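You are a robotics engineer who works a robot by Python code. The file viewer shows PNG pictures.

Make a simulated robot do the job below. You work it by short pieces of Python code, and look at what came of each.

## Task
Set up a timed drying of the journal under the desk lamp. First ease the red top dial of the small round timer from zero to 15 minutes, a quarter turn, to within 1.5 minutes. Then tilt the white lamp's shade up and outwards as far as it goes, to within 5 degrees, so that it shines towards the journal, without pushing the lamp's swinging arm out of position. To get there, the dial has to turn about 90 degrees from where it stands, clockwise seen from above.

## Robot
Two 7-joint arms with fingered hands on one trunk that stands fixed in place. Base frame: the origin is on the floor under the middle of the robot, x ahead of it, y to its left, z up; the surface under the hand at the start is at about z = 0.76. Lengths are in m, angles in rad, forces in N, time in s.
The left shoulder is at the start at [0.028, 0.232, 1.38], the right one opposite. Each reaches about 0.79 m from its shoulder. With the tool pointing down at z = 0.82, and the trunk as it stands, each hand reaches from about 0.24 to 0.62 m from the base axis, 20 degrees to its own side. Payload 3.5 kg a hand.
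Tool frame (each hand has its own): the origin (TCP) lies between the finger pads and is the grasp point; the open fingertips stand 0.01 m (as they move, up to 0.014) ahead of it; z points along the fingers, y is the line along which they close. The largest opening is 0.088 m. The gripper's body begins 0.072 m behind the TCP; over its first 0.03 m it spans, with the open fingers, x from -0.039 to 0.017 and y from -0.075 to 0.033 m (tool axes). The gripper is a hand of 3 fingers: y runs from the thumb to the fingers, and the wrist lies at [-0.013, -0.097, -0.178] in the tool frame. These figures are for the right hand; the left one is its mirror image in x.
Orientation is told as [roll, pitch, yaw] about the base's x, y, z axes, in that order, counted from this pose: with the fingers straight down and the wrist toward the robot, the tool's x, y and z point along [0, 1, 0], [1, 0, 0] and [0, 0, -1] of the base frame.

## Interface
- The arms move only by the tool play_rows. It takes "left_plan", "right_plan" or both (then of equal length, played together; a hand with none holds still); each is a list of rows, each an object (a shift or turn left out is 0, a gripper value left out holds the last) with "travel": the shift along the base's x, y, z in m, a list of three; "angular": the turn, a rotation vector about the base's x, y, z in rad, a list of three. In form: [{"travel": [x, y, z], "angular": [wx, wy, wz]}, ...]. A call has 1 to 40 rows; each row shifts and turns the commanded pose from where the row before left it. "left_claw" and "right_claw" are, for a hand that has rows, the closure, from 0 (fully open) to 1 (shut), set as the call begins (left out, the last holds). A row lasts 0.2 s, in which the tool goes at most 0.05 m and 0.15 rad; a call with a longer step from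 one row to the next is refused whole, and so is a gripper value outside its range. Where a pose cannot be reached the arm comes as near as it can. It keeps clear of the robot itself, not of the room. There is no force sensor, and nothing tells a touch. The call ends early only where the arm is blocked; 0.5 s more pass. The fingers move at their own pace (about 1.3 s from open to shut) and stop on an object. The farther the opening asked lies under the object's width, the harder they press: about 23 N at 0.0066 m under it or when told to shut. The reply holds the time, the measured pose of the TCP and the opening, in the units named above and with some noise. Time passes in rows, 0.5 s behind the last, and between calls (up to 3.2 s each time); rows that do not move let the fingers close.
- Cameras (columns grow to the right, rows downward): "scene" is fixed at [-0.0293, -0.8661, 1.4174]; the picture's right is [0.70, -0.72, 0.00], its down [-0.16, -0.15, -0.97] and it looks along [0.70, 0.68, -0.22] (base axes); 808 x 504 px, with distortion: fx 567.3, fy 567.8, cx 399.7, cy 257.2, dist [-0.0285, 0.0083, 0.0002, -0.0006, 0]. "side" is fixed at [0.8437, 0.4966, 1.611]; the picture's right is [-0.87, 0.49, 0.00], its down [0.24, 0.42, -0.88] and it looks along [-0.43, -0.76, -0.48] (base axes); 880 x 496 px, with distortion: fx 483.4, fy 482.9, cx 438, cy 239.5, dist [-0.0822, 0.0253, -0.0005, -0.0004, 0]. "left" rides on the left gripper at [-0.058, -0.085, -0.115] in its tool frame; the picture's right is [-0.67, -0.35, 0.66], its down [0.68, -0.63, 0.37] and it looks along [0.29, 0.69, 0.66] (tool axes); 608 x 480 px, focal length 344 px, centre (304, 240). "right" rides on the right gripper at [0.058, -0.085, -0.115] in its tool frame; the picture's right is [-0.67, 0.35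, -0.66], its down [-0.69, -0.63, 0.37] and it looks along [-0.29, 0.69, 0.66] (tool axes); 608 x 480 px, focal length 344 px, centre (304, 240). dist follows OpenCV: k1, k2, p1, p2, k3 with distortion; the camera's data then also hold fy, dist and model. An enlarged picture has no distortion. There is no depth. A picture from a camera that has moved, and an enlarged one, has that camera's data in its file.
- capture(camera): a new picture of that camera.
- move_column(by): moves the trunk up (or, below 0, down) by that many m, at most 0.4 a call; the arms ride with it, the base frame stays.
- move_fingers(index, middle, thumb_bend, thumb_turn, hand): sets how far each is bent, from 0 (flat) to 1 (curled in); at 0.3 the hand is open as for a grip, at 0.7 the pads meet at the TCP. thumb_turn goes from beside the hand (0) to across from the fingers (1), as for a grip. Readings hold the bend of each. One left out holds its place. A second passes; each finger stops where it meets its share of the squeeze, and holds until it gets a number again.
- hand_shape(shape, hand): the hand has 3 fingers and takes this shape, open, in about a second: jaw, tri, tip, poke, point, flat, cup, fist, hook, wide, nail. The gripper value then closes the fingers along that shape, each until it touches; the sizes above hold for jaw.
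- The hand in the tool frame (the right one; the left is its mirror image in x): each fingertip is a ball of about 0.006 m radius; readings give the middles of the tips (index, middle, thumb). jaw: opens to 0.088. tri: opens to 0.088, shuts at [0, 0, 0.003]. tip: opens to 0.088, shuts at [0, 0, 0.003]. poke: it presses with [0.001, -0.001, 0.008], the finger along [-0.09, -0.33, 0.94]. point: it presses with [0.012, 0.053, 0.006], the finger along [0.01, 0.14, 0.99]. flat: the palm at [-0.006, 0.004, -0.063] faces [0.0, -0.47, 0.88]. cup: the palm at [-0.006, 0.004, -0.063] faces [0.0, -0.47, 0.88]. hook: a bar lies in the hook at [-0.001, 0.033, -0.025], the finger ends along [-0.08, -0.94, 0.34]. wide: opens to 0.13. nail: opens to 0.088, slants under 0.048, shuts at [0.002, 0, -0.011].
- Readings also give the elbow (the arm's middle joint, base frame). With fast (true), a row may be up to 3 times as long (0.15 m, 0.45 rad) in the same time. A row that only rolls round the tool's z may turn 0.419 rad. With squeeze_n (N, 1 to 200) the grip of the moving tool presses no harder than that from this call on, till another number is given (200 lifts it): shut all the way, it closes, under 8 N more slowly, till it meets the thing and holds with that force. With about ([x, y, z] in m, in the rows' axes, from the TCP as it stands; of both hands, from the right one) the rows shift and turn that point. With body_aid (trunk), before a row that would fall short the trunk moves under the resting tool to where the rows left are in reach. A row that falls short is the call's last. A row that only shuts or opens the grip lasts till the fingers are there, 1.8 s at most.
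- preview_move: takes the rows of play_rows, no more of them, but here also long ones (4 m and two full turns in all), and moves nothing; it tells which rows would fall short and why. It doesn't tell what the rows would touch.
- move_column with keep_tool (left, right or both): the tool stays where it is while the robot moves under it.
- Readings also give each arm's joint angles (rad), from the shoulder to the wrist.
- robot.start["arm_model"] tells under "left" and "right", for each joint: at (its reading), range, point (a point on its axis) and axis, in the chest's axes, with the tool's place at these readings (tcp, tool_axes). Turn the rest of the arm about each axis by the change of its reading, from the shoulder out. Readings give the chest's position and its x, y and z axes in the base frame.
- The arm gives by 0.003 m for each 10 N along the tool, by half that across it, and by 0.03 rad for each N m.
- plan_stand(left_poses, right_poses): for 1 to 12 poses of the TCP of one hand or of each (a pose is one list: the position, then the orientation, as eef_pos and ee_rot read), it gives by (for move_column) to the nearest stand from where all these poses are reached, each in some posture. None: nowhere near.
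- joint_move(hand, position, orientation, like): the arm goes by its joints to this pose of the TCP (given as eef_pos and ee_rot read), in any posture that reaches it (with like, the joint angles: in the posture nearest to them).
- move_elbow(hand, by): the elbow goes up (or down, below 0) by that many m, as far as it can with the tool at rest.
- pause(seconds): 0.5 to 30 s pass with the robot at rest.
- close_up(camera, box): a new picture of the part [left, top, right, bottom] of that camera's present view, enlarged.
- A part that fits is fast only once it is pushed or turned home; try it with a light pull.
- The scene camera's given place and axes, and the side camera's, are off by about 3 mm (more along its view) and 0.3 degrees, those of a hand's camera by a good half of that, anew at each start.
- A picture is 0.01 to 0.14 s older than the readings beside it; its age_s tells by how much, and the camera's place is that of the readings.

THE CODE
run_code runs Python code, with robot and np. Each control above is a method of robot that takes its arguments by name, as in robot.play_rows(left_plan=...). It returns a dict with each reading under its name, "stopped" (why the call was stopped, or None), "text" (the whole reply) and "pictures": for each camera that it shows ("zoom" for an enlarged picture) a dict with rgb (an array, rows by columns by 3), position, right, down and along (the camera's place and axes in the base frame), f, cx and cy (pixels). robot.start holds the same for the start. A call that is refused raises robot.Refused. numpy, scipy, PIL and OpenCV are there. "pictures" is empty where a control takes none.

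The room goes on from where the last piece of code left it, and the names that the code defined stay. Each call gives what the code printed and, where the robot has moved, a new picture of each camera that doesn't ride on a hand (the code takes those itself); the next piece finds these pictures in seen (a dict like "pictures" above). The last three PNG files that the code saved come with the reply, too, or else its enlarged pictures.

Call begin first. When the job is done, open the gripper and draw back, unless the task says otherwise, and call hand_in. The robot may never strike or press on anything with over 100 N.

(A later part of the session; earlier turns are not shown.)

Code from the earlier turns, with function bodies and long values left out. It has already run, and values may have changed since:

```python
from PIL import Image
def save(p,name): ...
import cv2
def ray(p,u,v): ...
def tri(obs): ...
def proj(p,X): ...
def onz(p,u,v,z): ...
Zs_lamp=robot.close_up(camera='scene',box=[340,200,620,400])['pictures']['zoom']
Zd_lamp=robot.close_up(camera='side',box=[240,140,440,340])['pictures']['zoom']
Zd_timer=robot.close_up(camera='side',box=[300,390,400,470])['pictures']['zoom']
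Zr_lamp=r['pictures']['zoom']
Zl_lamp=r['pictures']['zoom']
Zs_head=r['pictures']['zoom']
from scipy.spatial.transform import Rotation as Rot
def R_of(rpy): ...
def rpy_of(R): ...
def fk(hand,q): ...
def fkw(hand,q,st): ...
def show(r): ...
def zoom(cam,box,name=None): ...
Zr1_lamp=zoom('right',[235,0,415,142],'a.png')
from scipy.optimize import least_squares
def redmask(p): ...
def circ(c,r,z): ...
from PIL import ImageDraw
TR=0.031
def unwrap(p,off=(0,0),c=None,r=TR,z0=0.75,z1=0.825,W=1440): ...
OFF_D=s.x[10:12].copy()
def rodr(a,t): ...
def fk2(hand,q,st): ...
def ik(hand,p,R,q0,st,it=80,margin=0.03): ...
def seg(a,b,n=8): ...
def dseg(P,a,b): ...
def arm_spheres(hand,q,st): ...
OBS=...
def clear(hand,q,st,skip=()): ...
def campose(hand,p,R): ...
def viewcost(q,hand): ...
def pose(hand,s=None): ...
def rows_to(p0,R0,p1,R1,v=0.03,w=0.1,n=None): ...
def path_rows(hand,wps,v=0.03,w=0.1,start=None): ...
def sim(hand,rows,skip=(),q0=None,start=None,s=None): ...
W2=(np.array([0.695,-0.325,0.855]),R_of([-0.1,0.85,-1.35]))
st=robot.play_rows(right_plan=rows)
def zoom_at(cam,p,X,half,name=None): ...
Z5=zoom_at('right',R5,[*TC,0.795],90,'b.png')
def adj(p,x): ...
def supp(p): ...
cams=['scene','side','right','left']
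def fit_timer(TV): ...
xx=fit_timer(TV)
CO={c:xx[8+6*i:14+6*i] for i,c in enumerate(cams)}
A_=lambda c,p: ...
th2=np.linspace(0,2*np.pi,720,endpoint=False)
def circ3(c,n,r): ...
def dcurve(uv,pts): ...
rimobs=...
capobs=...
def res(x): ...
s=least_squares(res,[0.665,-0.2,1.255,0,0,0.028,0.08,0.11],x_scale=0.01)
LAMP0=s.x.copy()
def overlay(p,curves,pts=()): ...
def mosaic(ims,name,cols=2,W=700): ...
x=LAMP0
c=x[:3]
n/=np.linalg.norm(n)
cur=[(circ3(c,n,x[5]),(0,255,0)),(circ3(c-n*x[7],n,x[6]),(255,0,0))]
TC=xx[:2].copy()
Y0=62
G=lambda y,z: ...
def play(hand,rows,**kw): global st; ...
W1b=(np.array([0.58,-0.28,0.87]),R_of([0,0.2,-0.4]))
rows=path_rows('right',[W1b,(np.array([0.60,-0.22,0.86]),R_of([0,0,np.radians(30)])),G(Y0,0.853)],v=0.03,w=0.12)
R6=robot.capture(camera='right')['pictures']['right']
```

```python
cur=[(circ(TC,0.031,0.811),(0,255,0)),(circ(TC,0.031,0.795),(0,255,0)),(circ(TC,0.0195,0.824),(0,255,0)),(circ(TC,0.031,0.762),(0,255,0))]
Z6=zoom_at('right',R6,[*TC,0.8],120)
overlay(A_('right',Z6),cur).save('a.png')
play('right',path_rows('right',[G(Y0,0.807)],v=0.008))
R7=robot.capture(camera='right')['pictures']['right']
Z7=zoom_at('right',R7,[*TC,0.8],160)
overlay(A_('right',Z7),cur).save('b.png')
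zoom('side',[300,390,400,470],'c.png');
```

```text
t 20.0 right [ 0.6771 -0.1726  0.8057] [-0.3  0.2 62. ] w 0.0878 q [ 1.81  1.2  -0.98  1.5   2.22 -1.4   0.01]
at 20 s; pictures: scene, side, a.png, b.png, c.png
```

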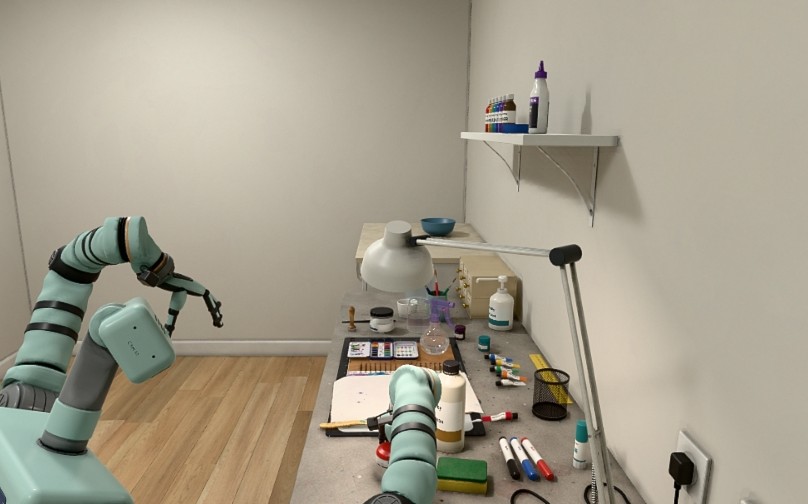

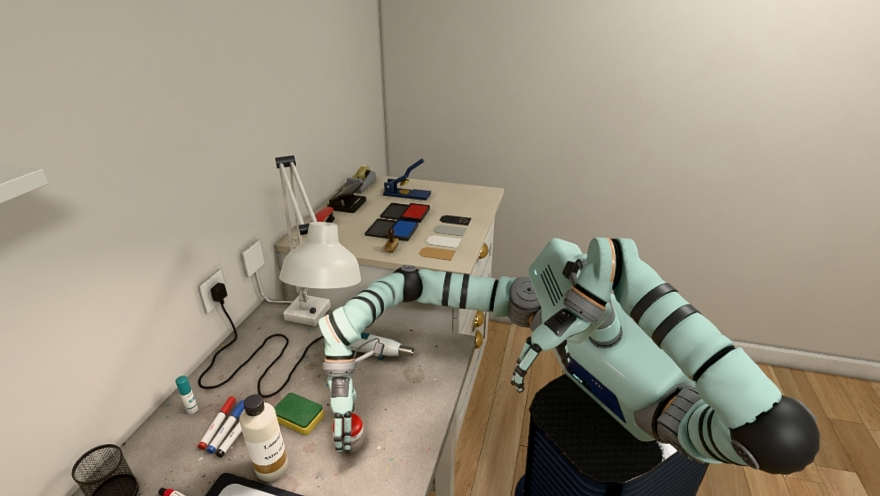

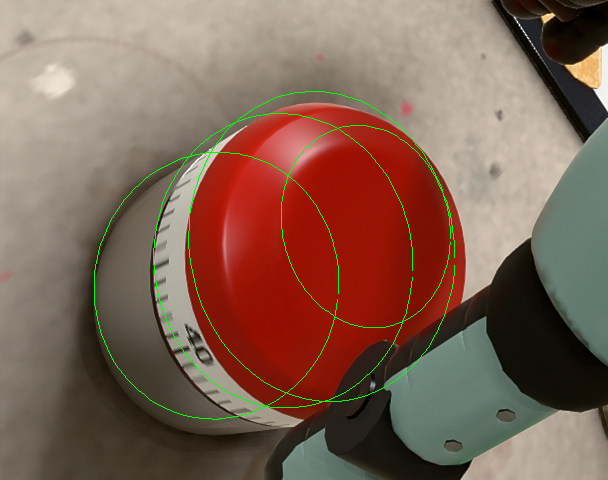

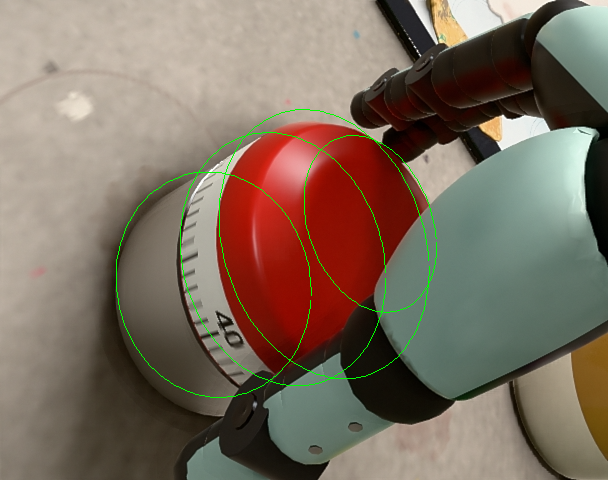

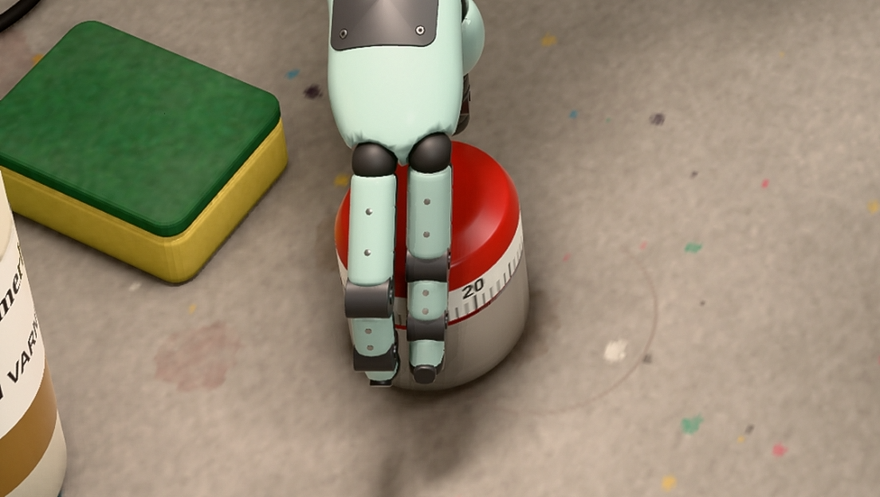

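```python
def c2(c,r,z): return np.stack([c[0]+r*np.cos(th2),c[1]+r*np.sin(th2),np.full_like(th2,z)],1)
ob=[(Z6,[(185,260),(205,178),(245,127),(205,335),(250,390),(298,417),(320,103)],[(151,270),(163,200),(170,352),(230,412)]),
    (Z7,[(217,220),(232,165),(232,305),(275,372),(315,123)],[(178,255),(190,200),(195,335),(235,385)])]
for use in (lambda p:A_('right',p),lambda p:p):
    def res(x):
        e=[]
        for p,a,b in ob:
            e.append(dcurve(proj(use(p),c2(x[:2],0.031,0.811+x[2])),a));e.append(dcurve(proj(use(p),c2(x[:2],0.031,0.7955+x[2])),b))
        return np.concatenate(e+[[x[2]/0.0005]])
    s=least_squares(res,[*TC,0],x_scale=0.001);print(s.x.round(4),s.fun.round(1))
p,R=pose('right');print(st['right_fingertips'],p,R.round(3))
tips=p+np.array(st['right_fingertips'])@R.T
print(proj(A_('right',Z7),tips),proj(Z7,tips))
print(proj(A_('side',Zd_timer),tips))
```

```text
[ 6.765e-01 -1.750e-01 -4.000e-04] [-0.7 -2.7  0.1 -2.5 -3.3 -0.1  2.8 -0.6  3.8 -0.2 -0.5 -0.5  0.6 -1.3
  3.1 -0.5  0.2 -0.8  3.4  5.3 -0.7]
[ 6.776e-01 -1.759e-01 -6.000e-04] [-0.8 -2.7 -0.  -2.5 -3.4 -0.2  2.7 -0.8  3.6 -0.4 -0.6 -0.2  0.9 -1.1
  3.2 -0.5  0.3 -0.7  3.5  5.4 -1.3]
[[0.0052, 0.0489, 0.0017], [-0.0088, 0.0499, 0.0023], [0.0003, -0.0497, 0.0013]] [ 0.6771 -0.1726  0.8057] [[-0.883  0.47   0.003]
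 [ 0.47   0.883 -0.006]
 [-0.006 -0.004 -1.   ]]
[[371.73052787 104.54265576]
 [402.84796006 136.21131418]
 [216.27728294 449.30477579]] [[369.25582647 100.1489762 ]
 [400.46293111 131.94060758]
 [213.15020963 444.19410303]]
[[421.99258757 357.49425075]
 [378.65303588 362.12075027]
 [447.45713532 116.51660155]]
at 20 s; pictures: none, as the robot has not moved
```

```python
TC=np.array([0.6775,-0.174])
play('right',path_rows('right',[G(Y0,0.8075)],v=0.008))
Zero={'travel':[0,0,0],'angular':[0,0,0]}
play('right',[Zero]*8,right_claw=1.0,squeeze_n=12)
print(st['right_fingertips'],st['right_bend'])
R8=robot.capture(camera='right')['pictures']['right'];save(R8,'a.png')
Zd8=zoom('side',[300,390,400,470],'b.png')
Zs8=zoom('scene',[340,425,450,495],'c.png')
```

```text
t 20.5 right [ 0.6782 -0.1743  0.8064] [ 0.1  0.1 61.9] w 0.0878 q [ 1.81  1.2  -0.98  1.48  2.24 -1.41  0.01]
t 23.7 right [ 0.6781 -0.1741  0.8064] [ 0.2  0.2 62.1] w 0.0567 q [ 1.81  1.2  -0.98  1.48  2.24 -1.41  0.01]
[[0.0042, 0.034, 0.0036], [-0.0097, 0.0325, 0.0025], [0.0, -0.0333, 0.0031]] [0.44, 0.45, 0.44, 0.99]
at 24 s; pictures: scene, side, a.png, b.png, c.png
```

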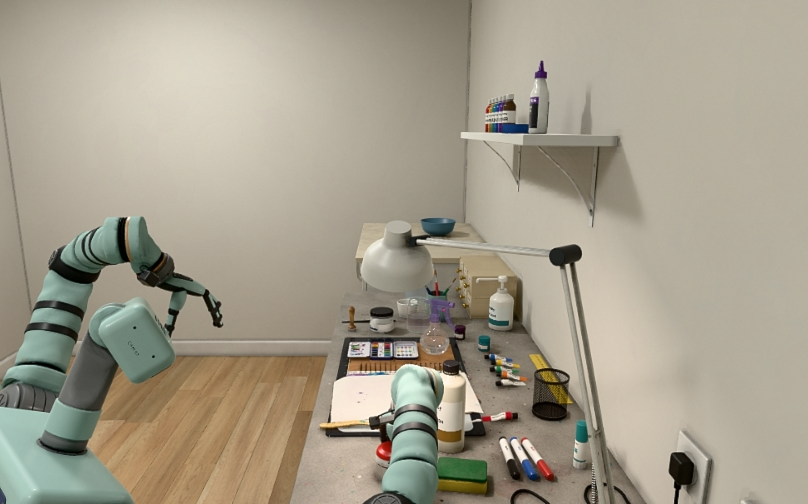

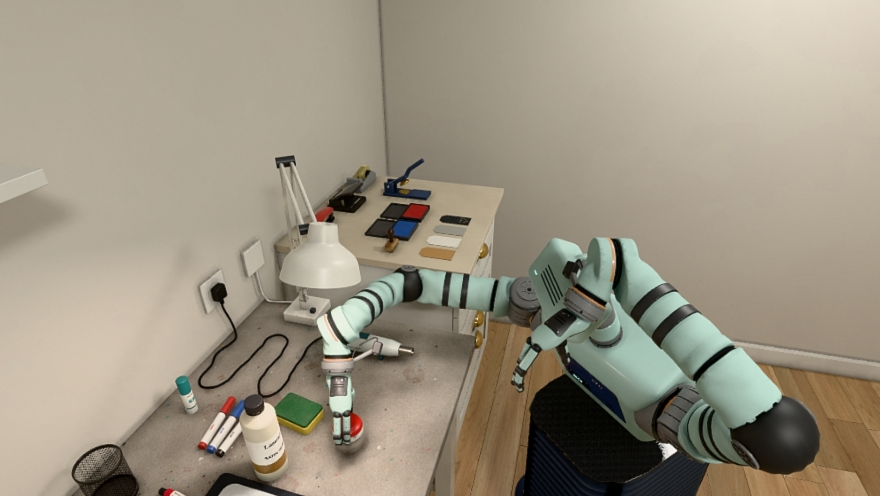

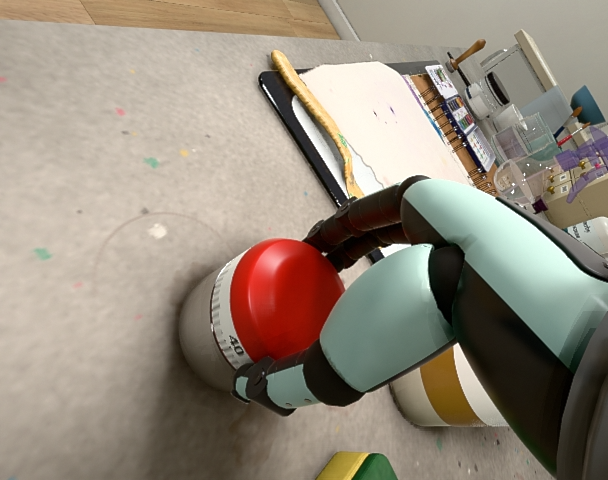

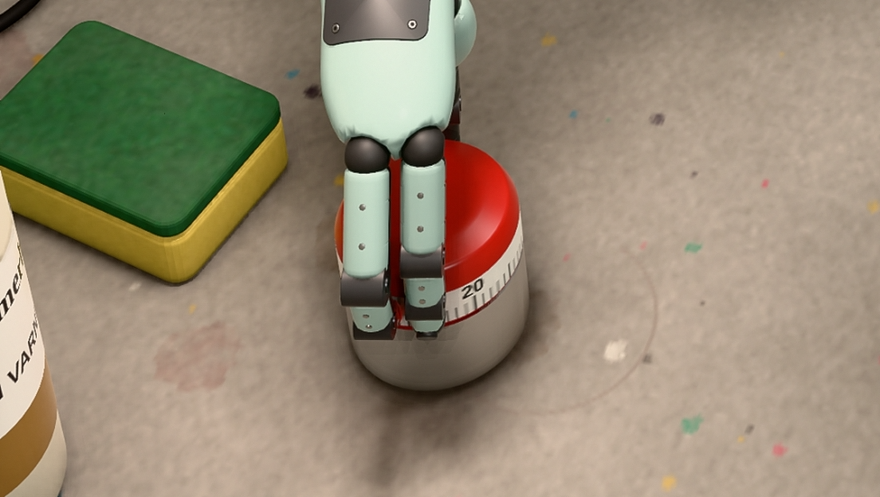

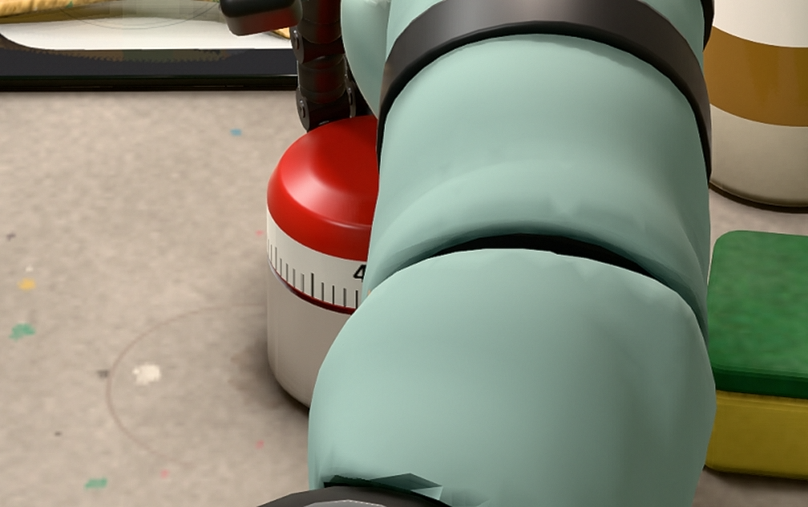

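```python
rows=[{'travel':[0,0,-0.001],'angular':[0,0,0]}]+[{'travel':[0,0,0],'angular':[0,0,-np.radians(3)]}]*6
play('right',rows)
print(st['right_fingertips'],st['right_bend'])
R9=robot.capture(camera='right')['pictures']['right'];save(R9,'a.png')
Zd9=zoom('side',[300,390,400,470],'b.png')
Image.fromarray(np.vstack([unwrap(Zd_timer,OFF_D,c=[0.6785,-0.1735]),unwrap(Zd9,OFF_D,c=[0.6785,-0.1735])])).save('c.png')
```

```text
t 25.5 right [ 0.6779 -0.174   0.806 ] [-0.1 -0.1 43.9] w 0.0567 q [ 1.84  1.26 -1.07  1.62  1.99 -1.27  0.4 ]
[[0.0042, 0.034, 0.0036], [-0.0097, 0.0325, 0.0025], [-0.0009, -0.0348, 0.0029]] [0.44, 0.45, 0.44, 1.0]
at 26 s; pictures: scene, side, a.png, b.png, c.png
```

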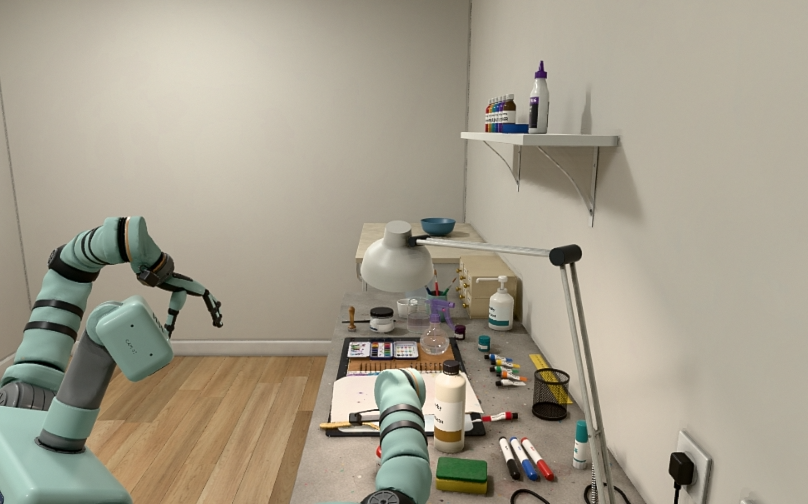

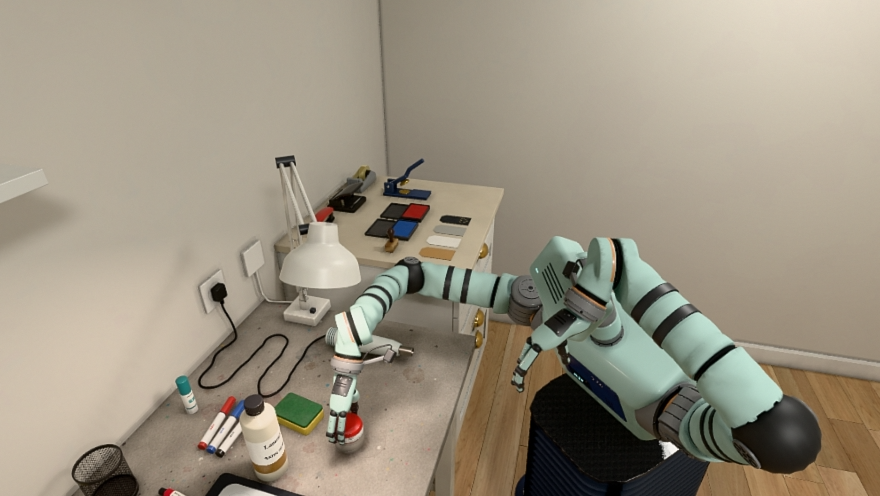

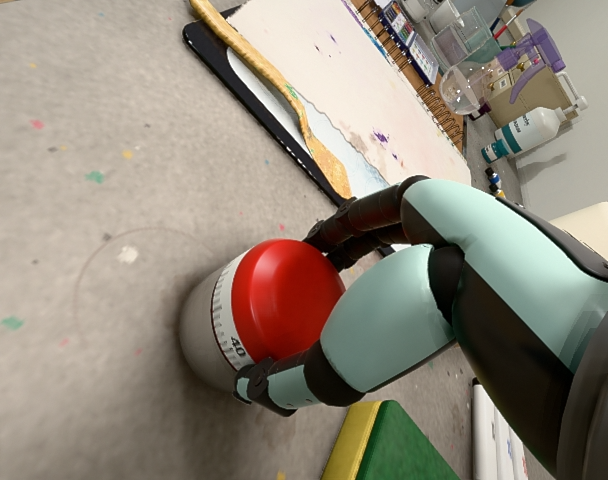

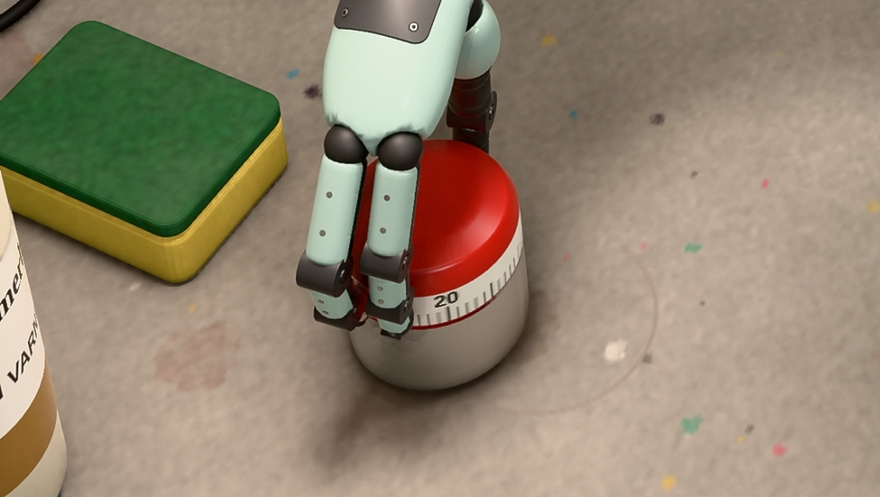

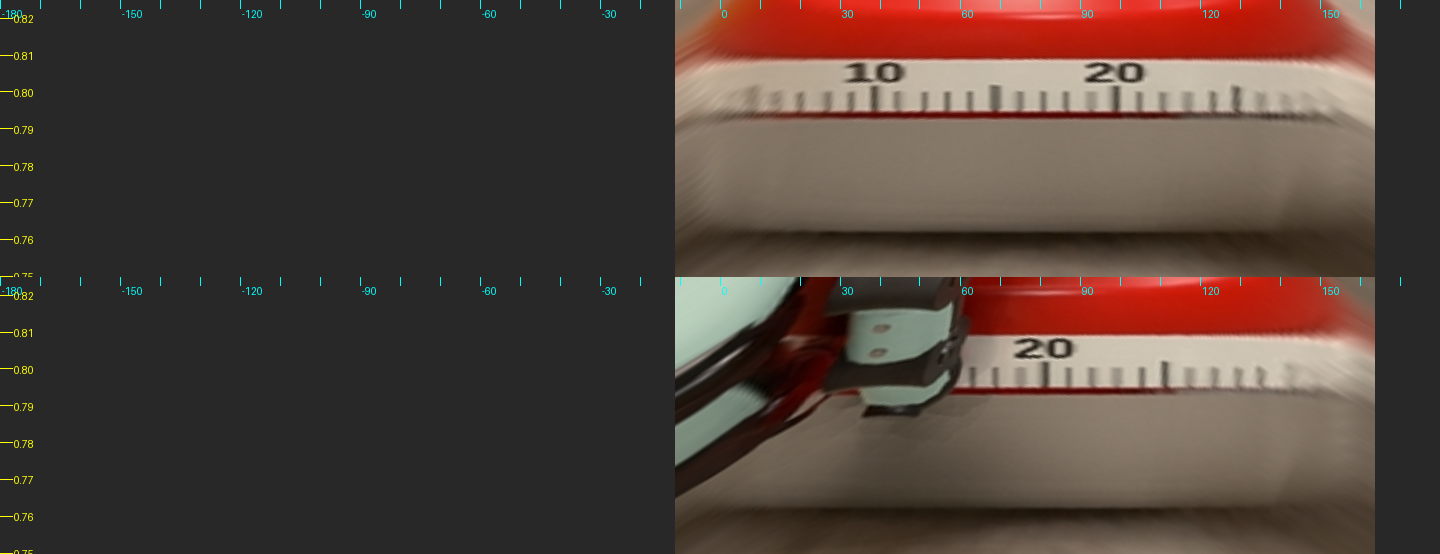

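```python
def go_view():
    y=np.degrees(rpy_of(pose('right')[1])[2])
    play('right',path_rows('right',[G(y,0.855)],v=0.012))
    rows=path_rows('right',[(np.array([0.62,-0.27,0.865]),R_of([0,0.25,-0.45])),W2],v=0.03,w=0.12)
    sim('right',rows);play('right',rows)
play('right',[Zero],right_claw=0.0)
go_view()
R10=robot.capture(camera='right')['pictures']['right']
Z10=zoom_at('right',R10,[*TC,0.795],90,'b.png')
Zd10=zoom('side',[300,390,400,470])
Image.fromarray(np.vstack([unwrap(Z5,c=[0.6755,-0.173]),unwrap(Z10,c=[0.6755,-0.173]),unwrap(Zd10,OFF_D,c=[0.6785,-0.1735])])).save('c.png')
```

```text
t 30.7 right [ 0.6781 -0.1747  0.8065] [ 0.  -0.1 43.9] w 0.0807 q [ 1.84  1.26 -1.07  1.63  1.99 -1.27  0.4 ]
t 32.1 right [ 0.6779 -0.1743  0.8574] [ 0.  -0.1 43.9] w 0.0807 q [ 1.94  1.25 -1.05  1.58  2.09 -1.39  0.43]
20 rows; err 0.0001 q [ 2.17  1.08 -1.5   0.63  2.83 -2.36  2.24] {'bottle': 0.07, 'timer': 0.018, 'sponge': 0.044, 'gun': 0.116, 'shade': 0.045, 'cap': 0.075, 'uarm': 0.095, 'larm': 0.094, 'desk': 0.033}
t 37.4 right [ 0.6929 -0.3244  0.8517] [ -5.4  49.3 -76.9] w 0.0807 q [ 2.2   1.1  -1.58  0.68  2.87 -2.3   2.21]
at 38 s; pictures: scene, side, b.png, c.png
```

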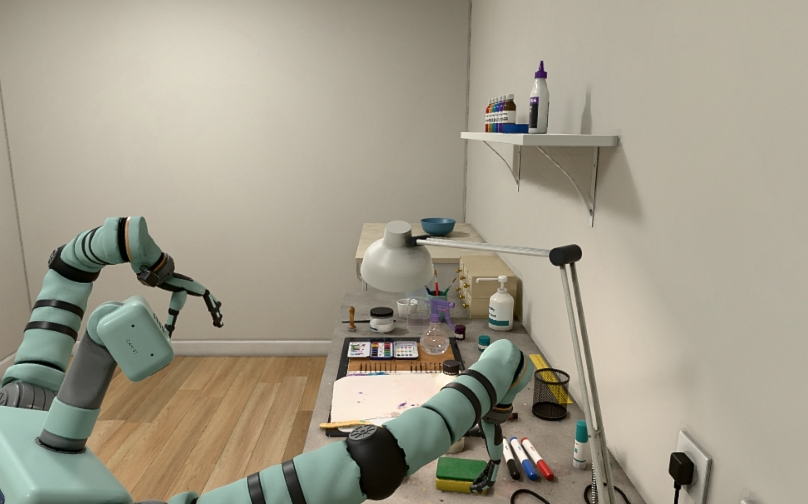

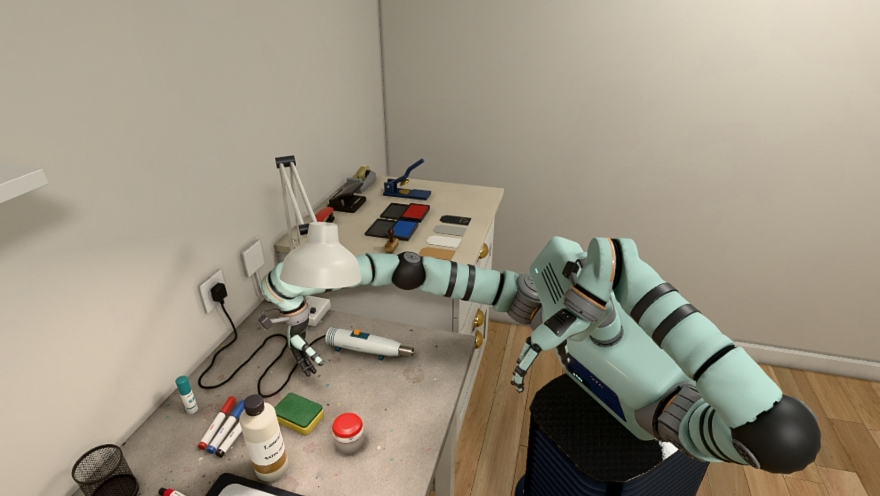

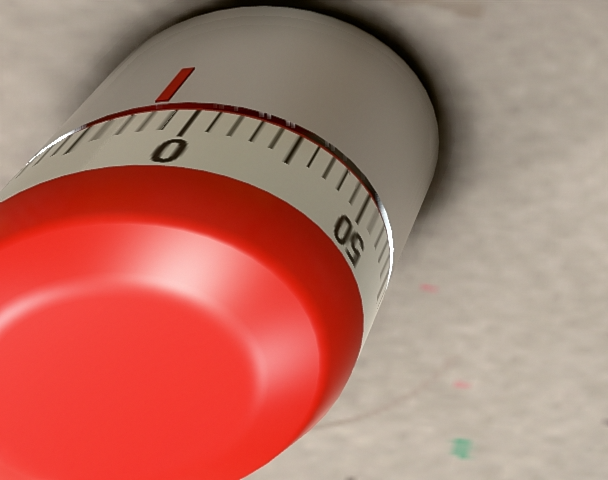

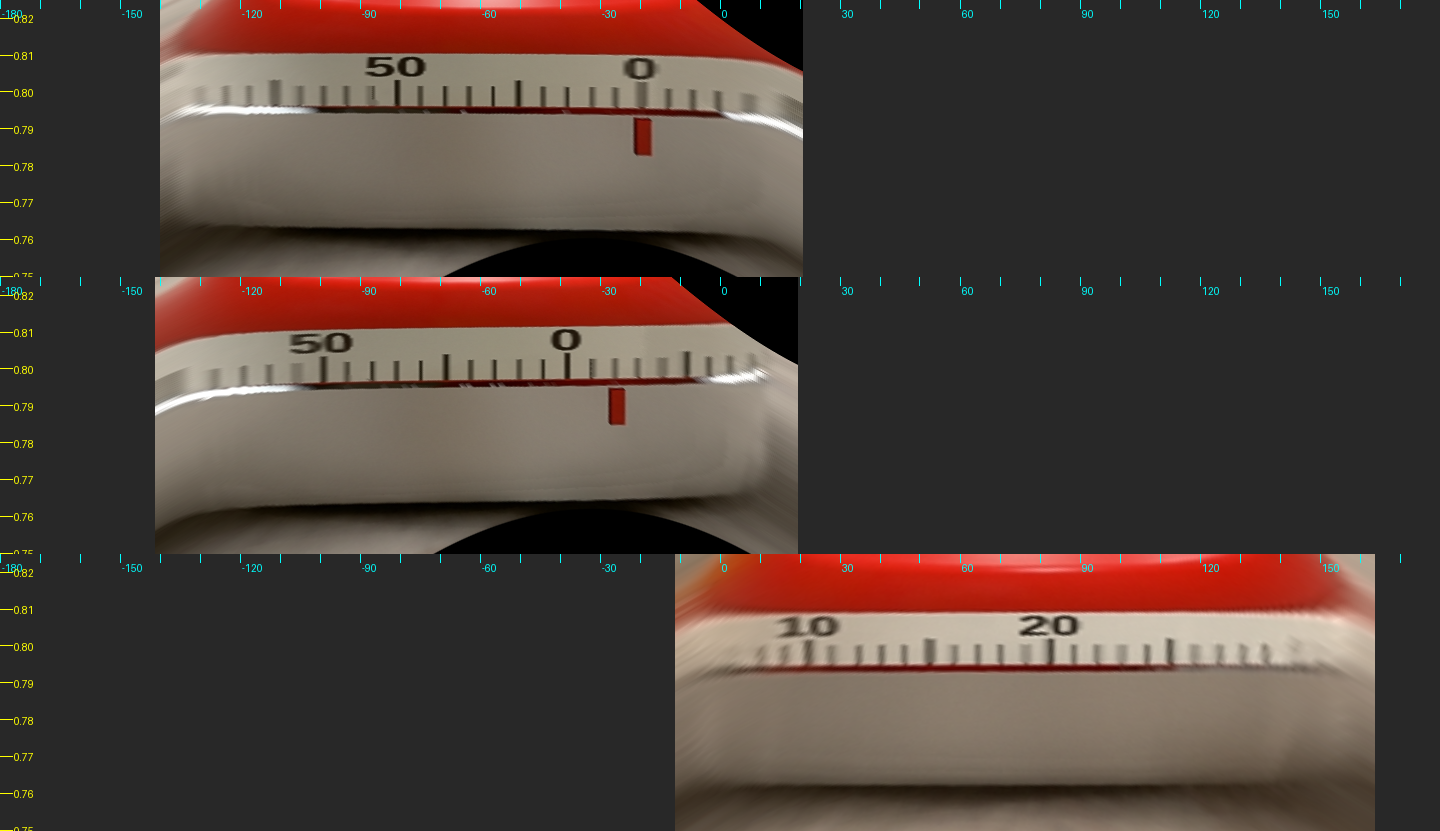

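```python
def band_profile(p,off=OFF_D,c=(0.6785,-0.1735),z=(0.7955,0.7995),a0=20,a1=130):
    az=np.arange(a0,a1,0.1);zz=np.linspace(*z,8);A,Z=np.meshgrid(np.radians(az),zz)
    P=np.stack([c[0]+TR*np.cos(A),c[1]+TR*np.sin(A),Z],-1).reshape(-1,3)
    uv=(proj(p,P)+np.array(off)*p['f']).reshape(len(zz),len(az),2).astype(np.float32)
    g=cv2.remap(np.asarray(p['rgb']).astype(np.float32).mean(2),uv[...,0],uv[...,1],cv2.INTER_LINEAR).mean(0)
    return az,g
def phase(p,a0=66,a1=102):
    az,g=band_profile(p,a0=a0,a1=a1);g=g-np.polyval(np.polyfit(az,g,2),az)
    return (np.degrees(np.angle((-g*np.exp(1j*np.radians(az*60))).sum()))/60)%6
t1=st['t'];st=robot.pause(seconds=20)
Zd11=zoom('side',[300,390,400,470])
print(phase(Zd_timer),phase(Zd9),phase(Zd10),phase(Zd11),t1,st['t'])
R11=robot.capture(camera='right')['pictures']['right']
Z11=zoom_at('right',R11,[*TC,0.795],90,'b.png')
```

```text
2.7067932471393066 3.028459659231763 4.310854888017407 0.5129603157140729 37.4 59.8
at 60 s; pictures: scene, side, b.png
```

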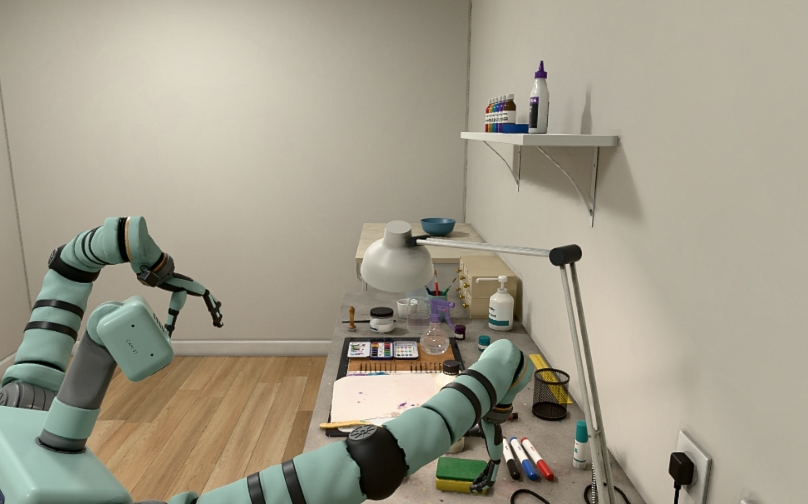

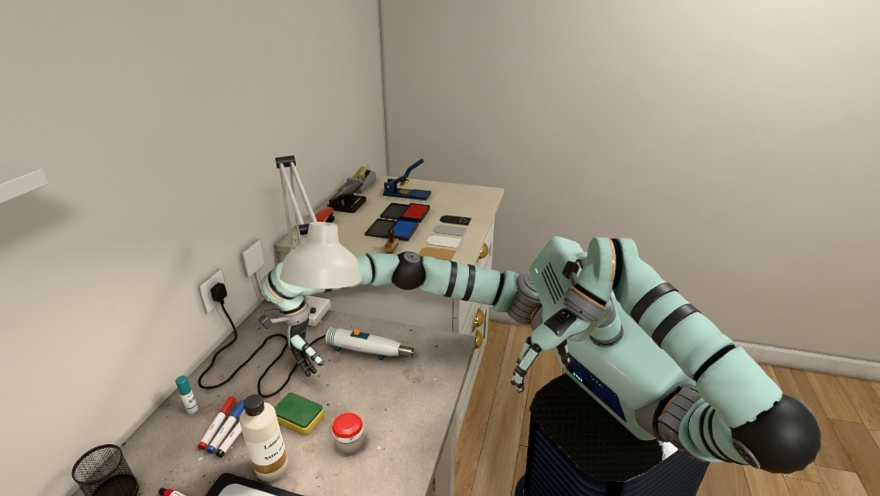

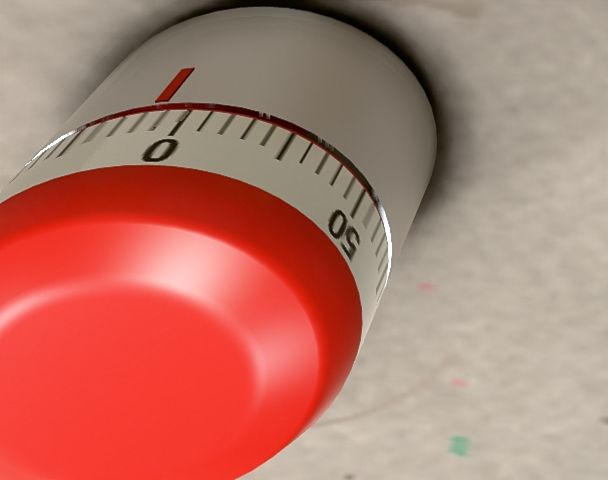

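```python
H0=np.array([0.6775,-0.236,1.2368]);AX=np.array([0.0358,-0.0058,0]);AX=np.array([0.992,-0.125,0]);AX/=np.linalg.norm(AX)
CAP0=LAMP0[:3];N0=np.array([LAMP0[3],LAMP0[4],1]);N0/=np.linalg.norm(N0);RIMC0=CAP0-N0*LAMP0[7];RR=LAMP0[6]
def tilt(P,deg,H=None,a=None):
    H=H0 if H is None else H;a=AX if a is None else a
    return H+Rot.from_rotvec(a*np.radians(deg)).apply(np.array(P)-H)
def rim_pt(az,inset=0):
    d=np.array([np.cos(np.radians(az)),np.sin(np.radians(az)),0]);d-=N0*(d@N0);d/=np.linalg.norm(d)
    return RIMC0+(RR-inset)*d,d
TIPL=np.array([-0.012,0.053,0.006])
def frame(zdir,up):
    z=np.array(zdir,float);z/=np.linalg.norm(z);y=np.array(up,float);y-=z*(y@z);y/=np.linalg.norm(y)
    return np.stack([np.cross(y,z),y,z],1)
def dirv(az,el): az,el=np.radians([az,el]);return np.array([np.cos(el)*np.cos(az),np.cos(el)*np.sin(az),np.sin(el)])
for az in (85,100,115,130):
    P,d=rim_pt(az);print(az,P.round(3),d.round(2),[tilt(P,t).round(3).tolist() for t in(20,40,60)])
P,d=rim_pt(110)
for faz,fel in((-60,-15),(-50,-15),(-40,-15),(-30,-15),(-50,0),(-35,0)):
    R=frame(dirv(faz,fel),[0,0,1]);q=np.array(st['left_joint angles']);out=[]
    for t in(0,20,40,60,75):
        tip=tilt(P-0.012*d-0.007*N0,t);q,e=ik('left',tip-R@TIPL,R,q,st,it=200);out.append((t,round(e,4),q.round(2).tolist()))
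    print(faz,fel,rpy_of(R).round(2));[print('   ',o) for o in out]
```

```text
85 [ 0.687 -0.113  1.188] [0.03 0.97 0.26] [[0.688, -0.103, 1.233], [0.687, -0.11, 1.279], [0.684, -0.132, 1.32]]
100 [ 0.67  -0.113  1.184] [-0.23  0.95  0.19] [[0.671, -0.103, 1.228], [0.671, -0.108, 1.274], [0.668, -0.128, 1.315]]
115 [ 0.655 -0.118  1.179] [-0.46  0.88  0.12] [[0.656, -0.105, 1.221], [0.656, -0.108, 1.266], [0.654, -0.125, 1.307]]
130 [ 0.642 -0.126  1.173] [-0.65  0.76  0.04] [[0.644, -0.111, 1.213], [0.644, -0.11, 1.255], [0.642, -0.124, 1.295]]
-60 -15 [-0.   -1.31 -1.05]
    (0, np.float64(0.0), [1.97, 0.74, -0.78, 1.55, 0.65, -0.25, 0.98])
    (20, np.float64(0.0001), [2.12, 0.83, -0.89, 1.48, 0.77, -0.19, 0.98])
    (40, np.float64(0.0002), [2.31, 0.87, -1.06, 1.38, 0.9, -0.11, 0.98])
    (60, np.float64(0.0002), [2.54, 0.84, -1.31, 1.23, 1.02, -0.01, 1.0])
    (75, np.float64(0.0001), [2.7, 0.77, -1.52, 1.09, 1.07, 0.09, 1.07])
-50 -15 [-0.   -1.31 -0.87]
    (0, np.float64(0.0), [1.98, 0.73, -0.78, 1.66, 0.36, -0.56, 1.35])
    (20, np.float64(0.0002), [2.09, 0.8, -0.82, 1.6, 0.48, -0.52, 1.32])
    (40, np.float64(0.0), [2.24, 0.82, -0.9, 1.5, 0.61, -0.48, 1.28])
    (60, np.float64(0.0), [2.39, 0.78, -0.99, 1.35, 0.73, -0.44, 1.22])
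    (75, np.float64(0.0001), [2.5, 0.72, -1.05, 1.22, 0.81, -0.41, 1.17])
-40 -15 [-0.   -1.31 -0.7 ]
    (0, np.float64(0.0), [2.08, 0.75, -0.92, 1.74, 0.27, -0.87, 1.64])
    (20, np.float64(0.0001), [2.18, 0.81, -0.93, 1.68, 0.38, -0.82, 1.59])
    (40, np.float64(0.0001), [2.3, 0.81, -0.96, 1.58, 0.5, -0.77, 1.52])
    (60, np.float64(0.0001), [2.42, 0.76, -1.0, 1.43, 0.6, -0.73, 1.45])
    (75, np.float64(0.0001), [2.51, 0.69, -1.03, 1.3, 0.66, -0.7, 1.4])
-30 -15 [-0.   -1.31 -0.52]
    (0, np.float64(0.0002), [2.23, 0.75, -1.1, 1.77, 0.32, -1.18, 1.86])
    (20, np.float64(0.0001), [2.31, 0.8, -1.09, 1.72, 0.42, -1.11, 1.79])
    (40, np.float64(0.0001), [2.41, 0.79, -1.09, 1.61, 0.51, -1.05, 1.71])
    (60, np.float64(0.0001), [2.51, 0.73, -1.1, 1.46, 0.59, -1.0, 1.63])
    (75, np.float64(0.0001), [2.58, 0.66, -1.11, 1.32, 0.63, -0.96, 1.57])
solution.py:74: UserWarning: Gimbal lock detected. Setting third angle to zero since it is not possible to uniquely determine all angles.
-50 0 [-0.87 -1.57  0.  ]
    (0, np.float64(0.0), [1.85, 0.59, -0.74, 1.59, -0.48, -0.46, 1.9])
    (20, np.float64(0.0), [1.95, 0.66, -0.76, 1.56, -0.36, -0.45, 1.89])
    (40, np.float64(0.0001), [2.08, 0.69, -0.8, 1.48, -0.26, -0.43, 1.88])
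    (60, np.float64(0.0001), [2.22, 0.66, -0.86, 1.35, -0.18, -0.4, 1.86])
    (75, np.float64(0.0001), [2.31, 0.6, -0.89, 1.24, -0.15, -0.38, 1.85])
-35 0 [-0.61 -1.57  0.  ]
    (0, np.float64(0.0002), [2.13, 0.71, -1.16, 1.68, -0.23, -1.06, 2.18])
    (20, np.float64(0.0), [2.21, 0.77, -1.14, 1.66, -0.15, -0.99, 2.14])
    (40, np.float64(0.0001), [2.3, 0.77, -1.14, 1.58, -0.07, -0.92, 2.09])
    (60, np.float64(0.0001), [2.41, 0.72, -1.15, 1.45, -0.0, -0.86, 2.04])
    (75, np.float64(0.0001), [2.49, 0.65, -1.17, 1.33, 0.04, -0.82, 2.01])
at 60 s; pictures: none, as the robot has not moved
```

```python
import warnings;warnings.filterwarnings('ignore')
PR,dR=rim_pt(115)
def Lpose(t,gap=0.0,back=0.0,H=None,a=None):
    R=frame(dirv(-42,-6-0.25*max(t,0)),[0,0,1]);f=R@np.array([-0.01,0.14,0.99])
    Pt=tilt(PR,t,H,a)
    tip=Pt+f*(0.016-back)-R[:,1]*(0.007+gap)
    return tip-R@TIPL,R
print(Lpose(0),Lpose(0,0.04,0.14)[0])
LW=Lpose(0,0.04,0.14)
rows=path_rows('left',[LW],v=0.03,w=0.1);sim('left',rows)
print(robot.preview_move(left_plan=rows)['text'])
rows=path_rows('left',[LW,Lpose(0,0.04),Lpose(0),Lpose(20),Lpose(40),Lpose(60),Lpose(75)],v=0.05,w=0.14);sim('left',rows)
print(robot.preview_move(left_plan=rows)['text'])
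```

```text
(array([ 0.66552702, -0.11179211,  1.12027867]), array([[ 0.66913061,  0.07767979,  0.7390738 ],
       [ 0.74314483, -0.06994319, -0.66546504],
       [ 0.        ,  0.9945219 , -0.10452846]])) [ 0.55939846 -0.01434963  1.07549281]
17 rows; err 0.0001 q [ 1.9   1.12 -0.97  2.32  0.01 -1.1   2.07] {}
left hand would fall short: row 3, 4, 5, 6, 7, 8, 9, 10, 11, 12, 13, 14, 15, 16, 17 (row 3: the arm would meet the robot's body; short by 0.006 m and 0.052 rad; another posture of the arm reaches the last pose; with body_aid the robot looks for a place from which the rows are in reach)
left fingertips at the last pose, as now bent (base frame): [[0.559, -0.022, 1.125], [0.57, -0.013, 1.126], [0.554, -0.011, 1.027]]
20 rows; err 0.0001 q [ 2.88  0.75 -1.59  1.2   1.11 -0.46  1.37] {'shade': -0.02, 'cap': 0.041, 'uarm': 0.093}
left hand would fall short: row 2, 3, 4, 5, 6, 7, 8, 9, 10, 11, 12, 19, 20 (row 2: the arm would meet the robot's body; short by 0.004 m and 0.035 rad; another posture of the arm reaches the last pose; with body_aid the robot looks for a place from which the rows are in reach)
left fingertips at the last pose, as now bent (base frame): [[0.66, -0.145, 1.321], [0.67, -0.135, 1.321], [0.632, -0.112, 1.231]]
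at 62 s; pictures: scene, side
```

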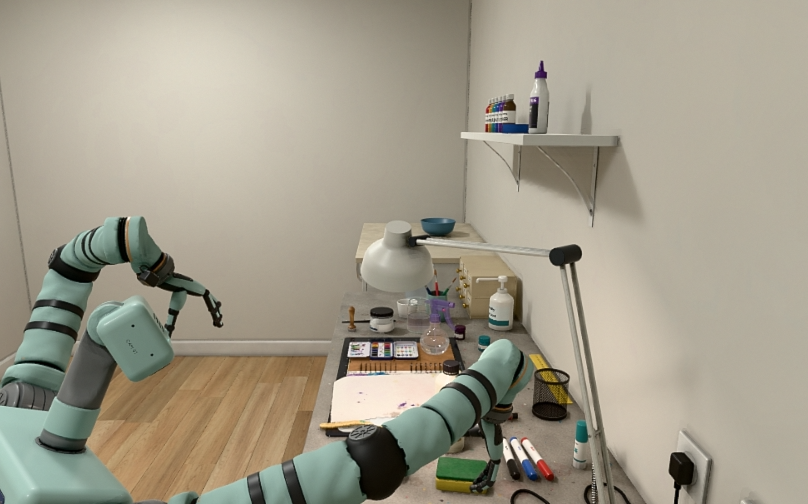

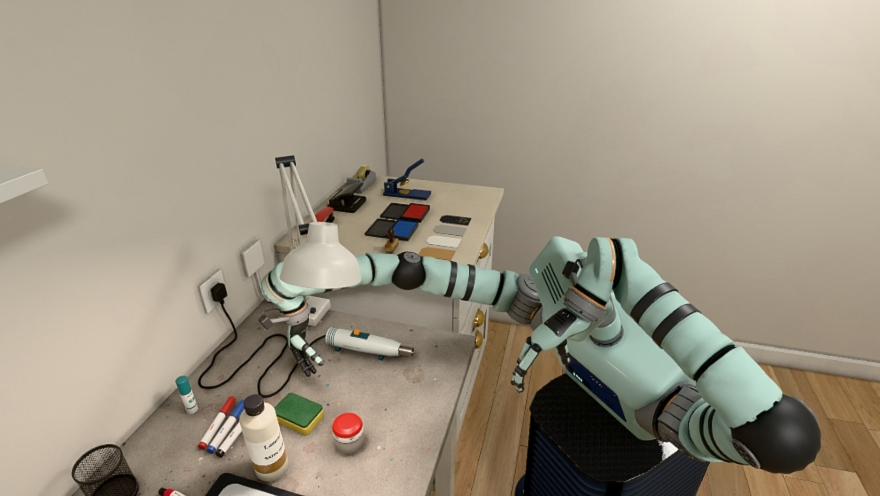

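```python
LW=Lpose(0,0.04,0.12)
for mid in ([0.58,0.14,1.06],[0.62,0.10,1.06]):
    wp=[(np.array([0.52,0.15,1.05]),R_of([0,-0.2,0])),(np.array(mid),R_of([0,-1.0,-0.4])),LW]
    rows=path_rows('left',wp,v=0.04,w=0.13);sim('left',rows)
    print(robot.preview_move(left_plan=rows)['text'])
    rows=path_rows('left',wp+[Lpose(0,0.04),Lpose(0),Lpose(20),Lpose(40),Lpose(60),Lpose(75)],v=0.05,w=0.14);sim('left',rows)
    print(robot.preview_move(left_plan=rows)['text'])
```

```text
15 rows; err 0.0002 q [ 1.82  1.   -0.86  2.24  0.   -1.04  1.93] {'shade': 0.102}
every row is in reach
left fingertips at the last pose, as now bent (base frame): [[0.575, -0.035, 1.126], [0.585, -0.025, 1.127], [0.57, -0.023, 1.028]]
23 rows; err 0.0002 q [ 2.79  0.74 -1.43  1.2   1.12 -0.54  1.28] {'shade': -0.02, 'cap': 0.041, 'uarm': 0.093}
every row is in reach
left fingertips at the last pose, as now bent (base frame): [[0.66, -0.145, 1.32], [0.67, -0.135, 1.321], [0.632, -0.112, 1.231]]
15 rows; err 0.0001 q [ 1.79  0.98 -0.83  2.24  0.01 -1.03  1.89] {'shade': 0.102}
every row is in reach
left fingertips at the last pose, as now bent (base frame): [[0.575, -0.035, 1.126], [0.585, -0.025, 1.127], [0.57, -0.023, 1.028]]
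23 rows; err 0.0002 q [ 2.77  0.74 -1.39  1.2   1.12 -0.57  1.26] {'shade': -0.02, 'cap': 0.041, 'uarm': 0.093}
every row is in reach
left fingertips at the last pose, as now bent (base frame): [[0.66, -0.144, 1.32], [0.67, -0.135, 1.321], [0.632, -0.112, 1.231]]
at 65 s; pictures: scene, side
```

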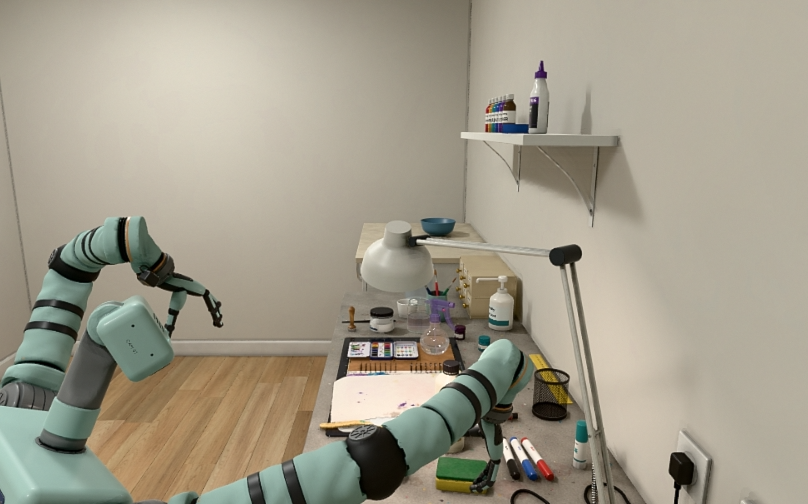

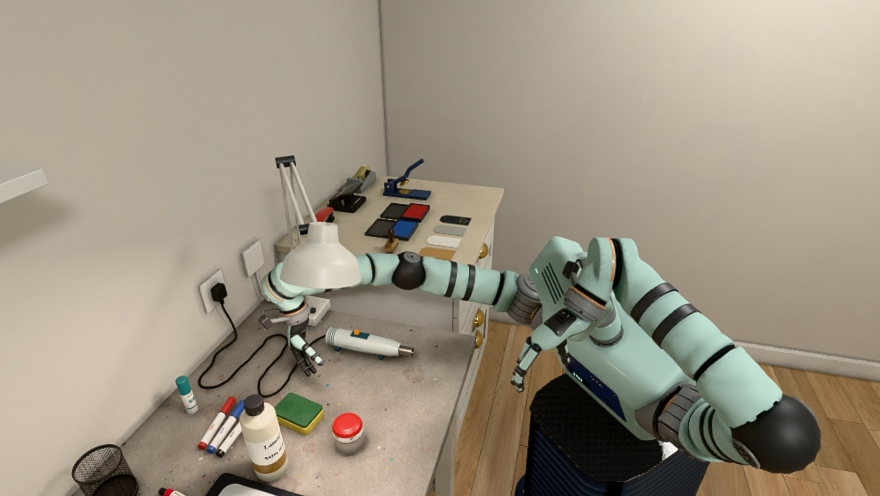

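```python
wp=[(np.array([0.52,0.15,1.05]),R_of([0,-0.2,0]))]
play('left',path_rows('left',wp,v=0.03,w=0.1))
st=robot.hand_shape(shape='point',hand='left')
play('left',path_rows('left',[(np.array([0.60,0.12,1.06]),R_of([0,-1.0,-0.4])),LW],v=0.03,w=0.1))
print(st['left_fingertips'],st['left_bend'],st['left_elbow'])
L3=robot.capture(camera='left')['pictures']['left'];save(L3,'a.png')
Zs3=zoom('scene',[240,200,480,350],'b.png')
```

```text
t 68.6 left [0.5196 0.1504 1.0536] [  0.1 -11.2  -0.2] w 0.0877 q [ 2.62  1.35 -1.12  2.02  2.33 -2.17  1.99]
t 74.3 left [ 0.5734 -0.0284  1.0741] [ -2.7 -84.1 -39.1] w 0.0806 q [ 1.71  0.92 -0.73  2.25  0.05 -1.02  1.76]
[[-0.0109, 0.0533, -0.0004], [0.0082, -0.007, -0.0476], [-0.0152, 0.0255, -0.0231]] [0.29, 1.0, 0.98, 0.87] [0.4406, 0.3713, 0.884]
at 75 s; pictures: scene, side, a.png, b.png
```

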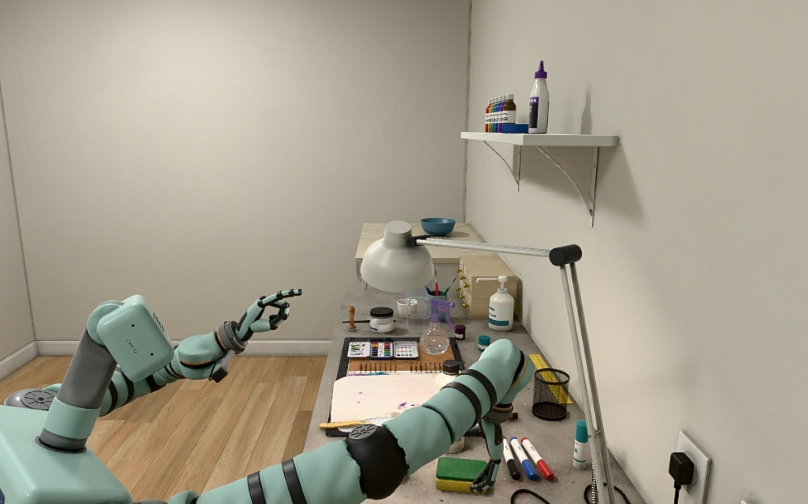

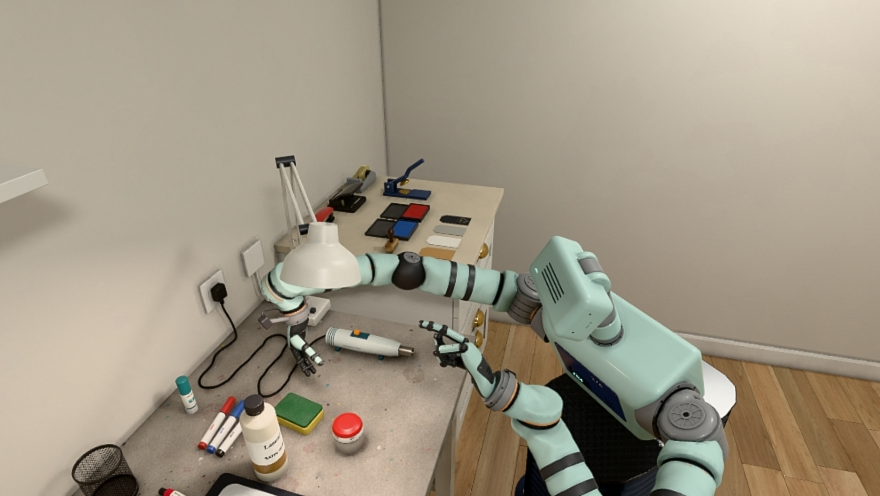

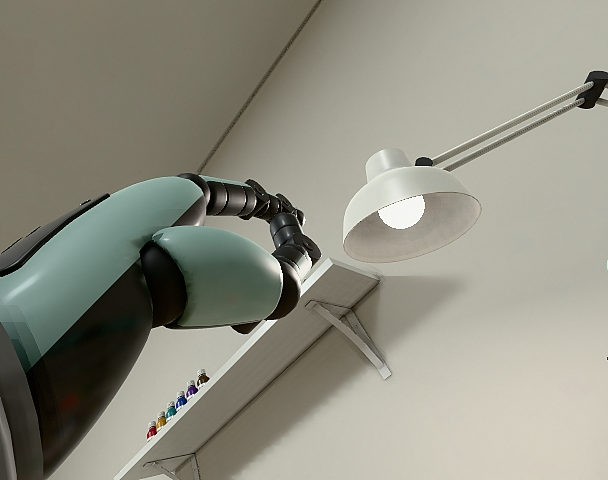

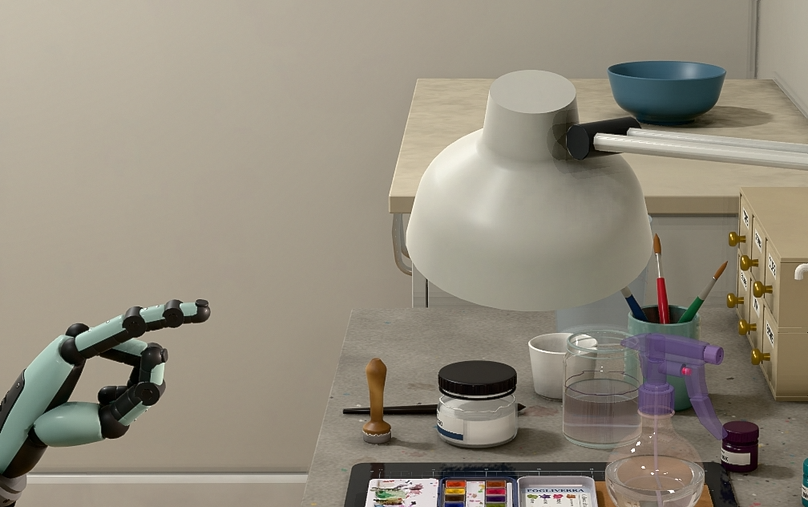

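```python
Zl3=zoom('left',[320,135,510,285],'a.png')
cur=[(circ3(CAP0,N0,LAMP0[5]),(0,255,0)),(circ3(RIMC0,N0,RR),(255,0,0))]
overlay(A_('left',Zl3),cur,[[0.6604,-0.2341,1.2363],PR]).save('b.png')
Zs_base=zoom('scene',[340,195,620,370]);Zd_base=zoom('side',[230,140,430,340])
Zl3e=zoom('left',[508,50,608,130],'c.png')
print(proj(A_('left',Zl3e),[[0.6279,-0.5187,1.26],[0.6637,-0.5263,1.2601]]))
```

```text
[[547.46757455 140.02206548]
 [472.50570928 296.65281632]]
at 77 s; pictures: a.png, b.png, c.png
```

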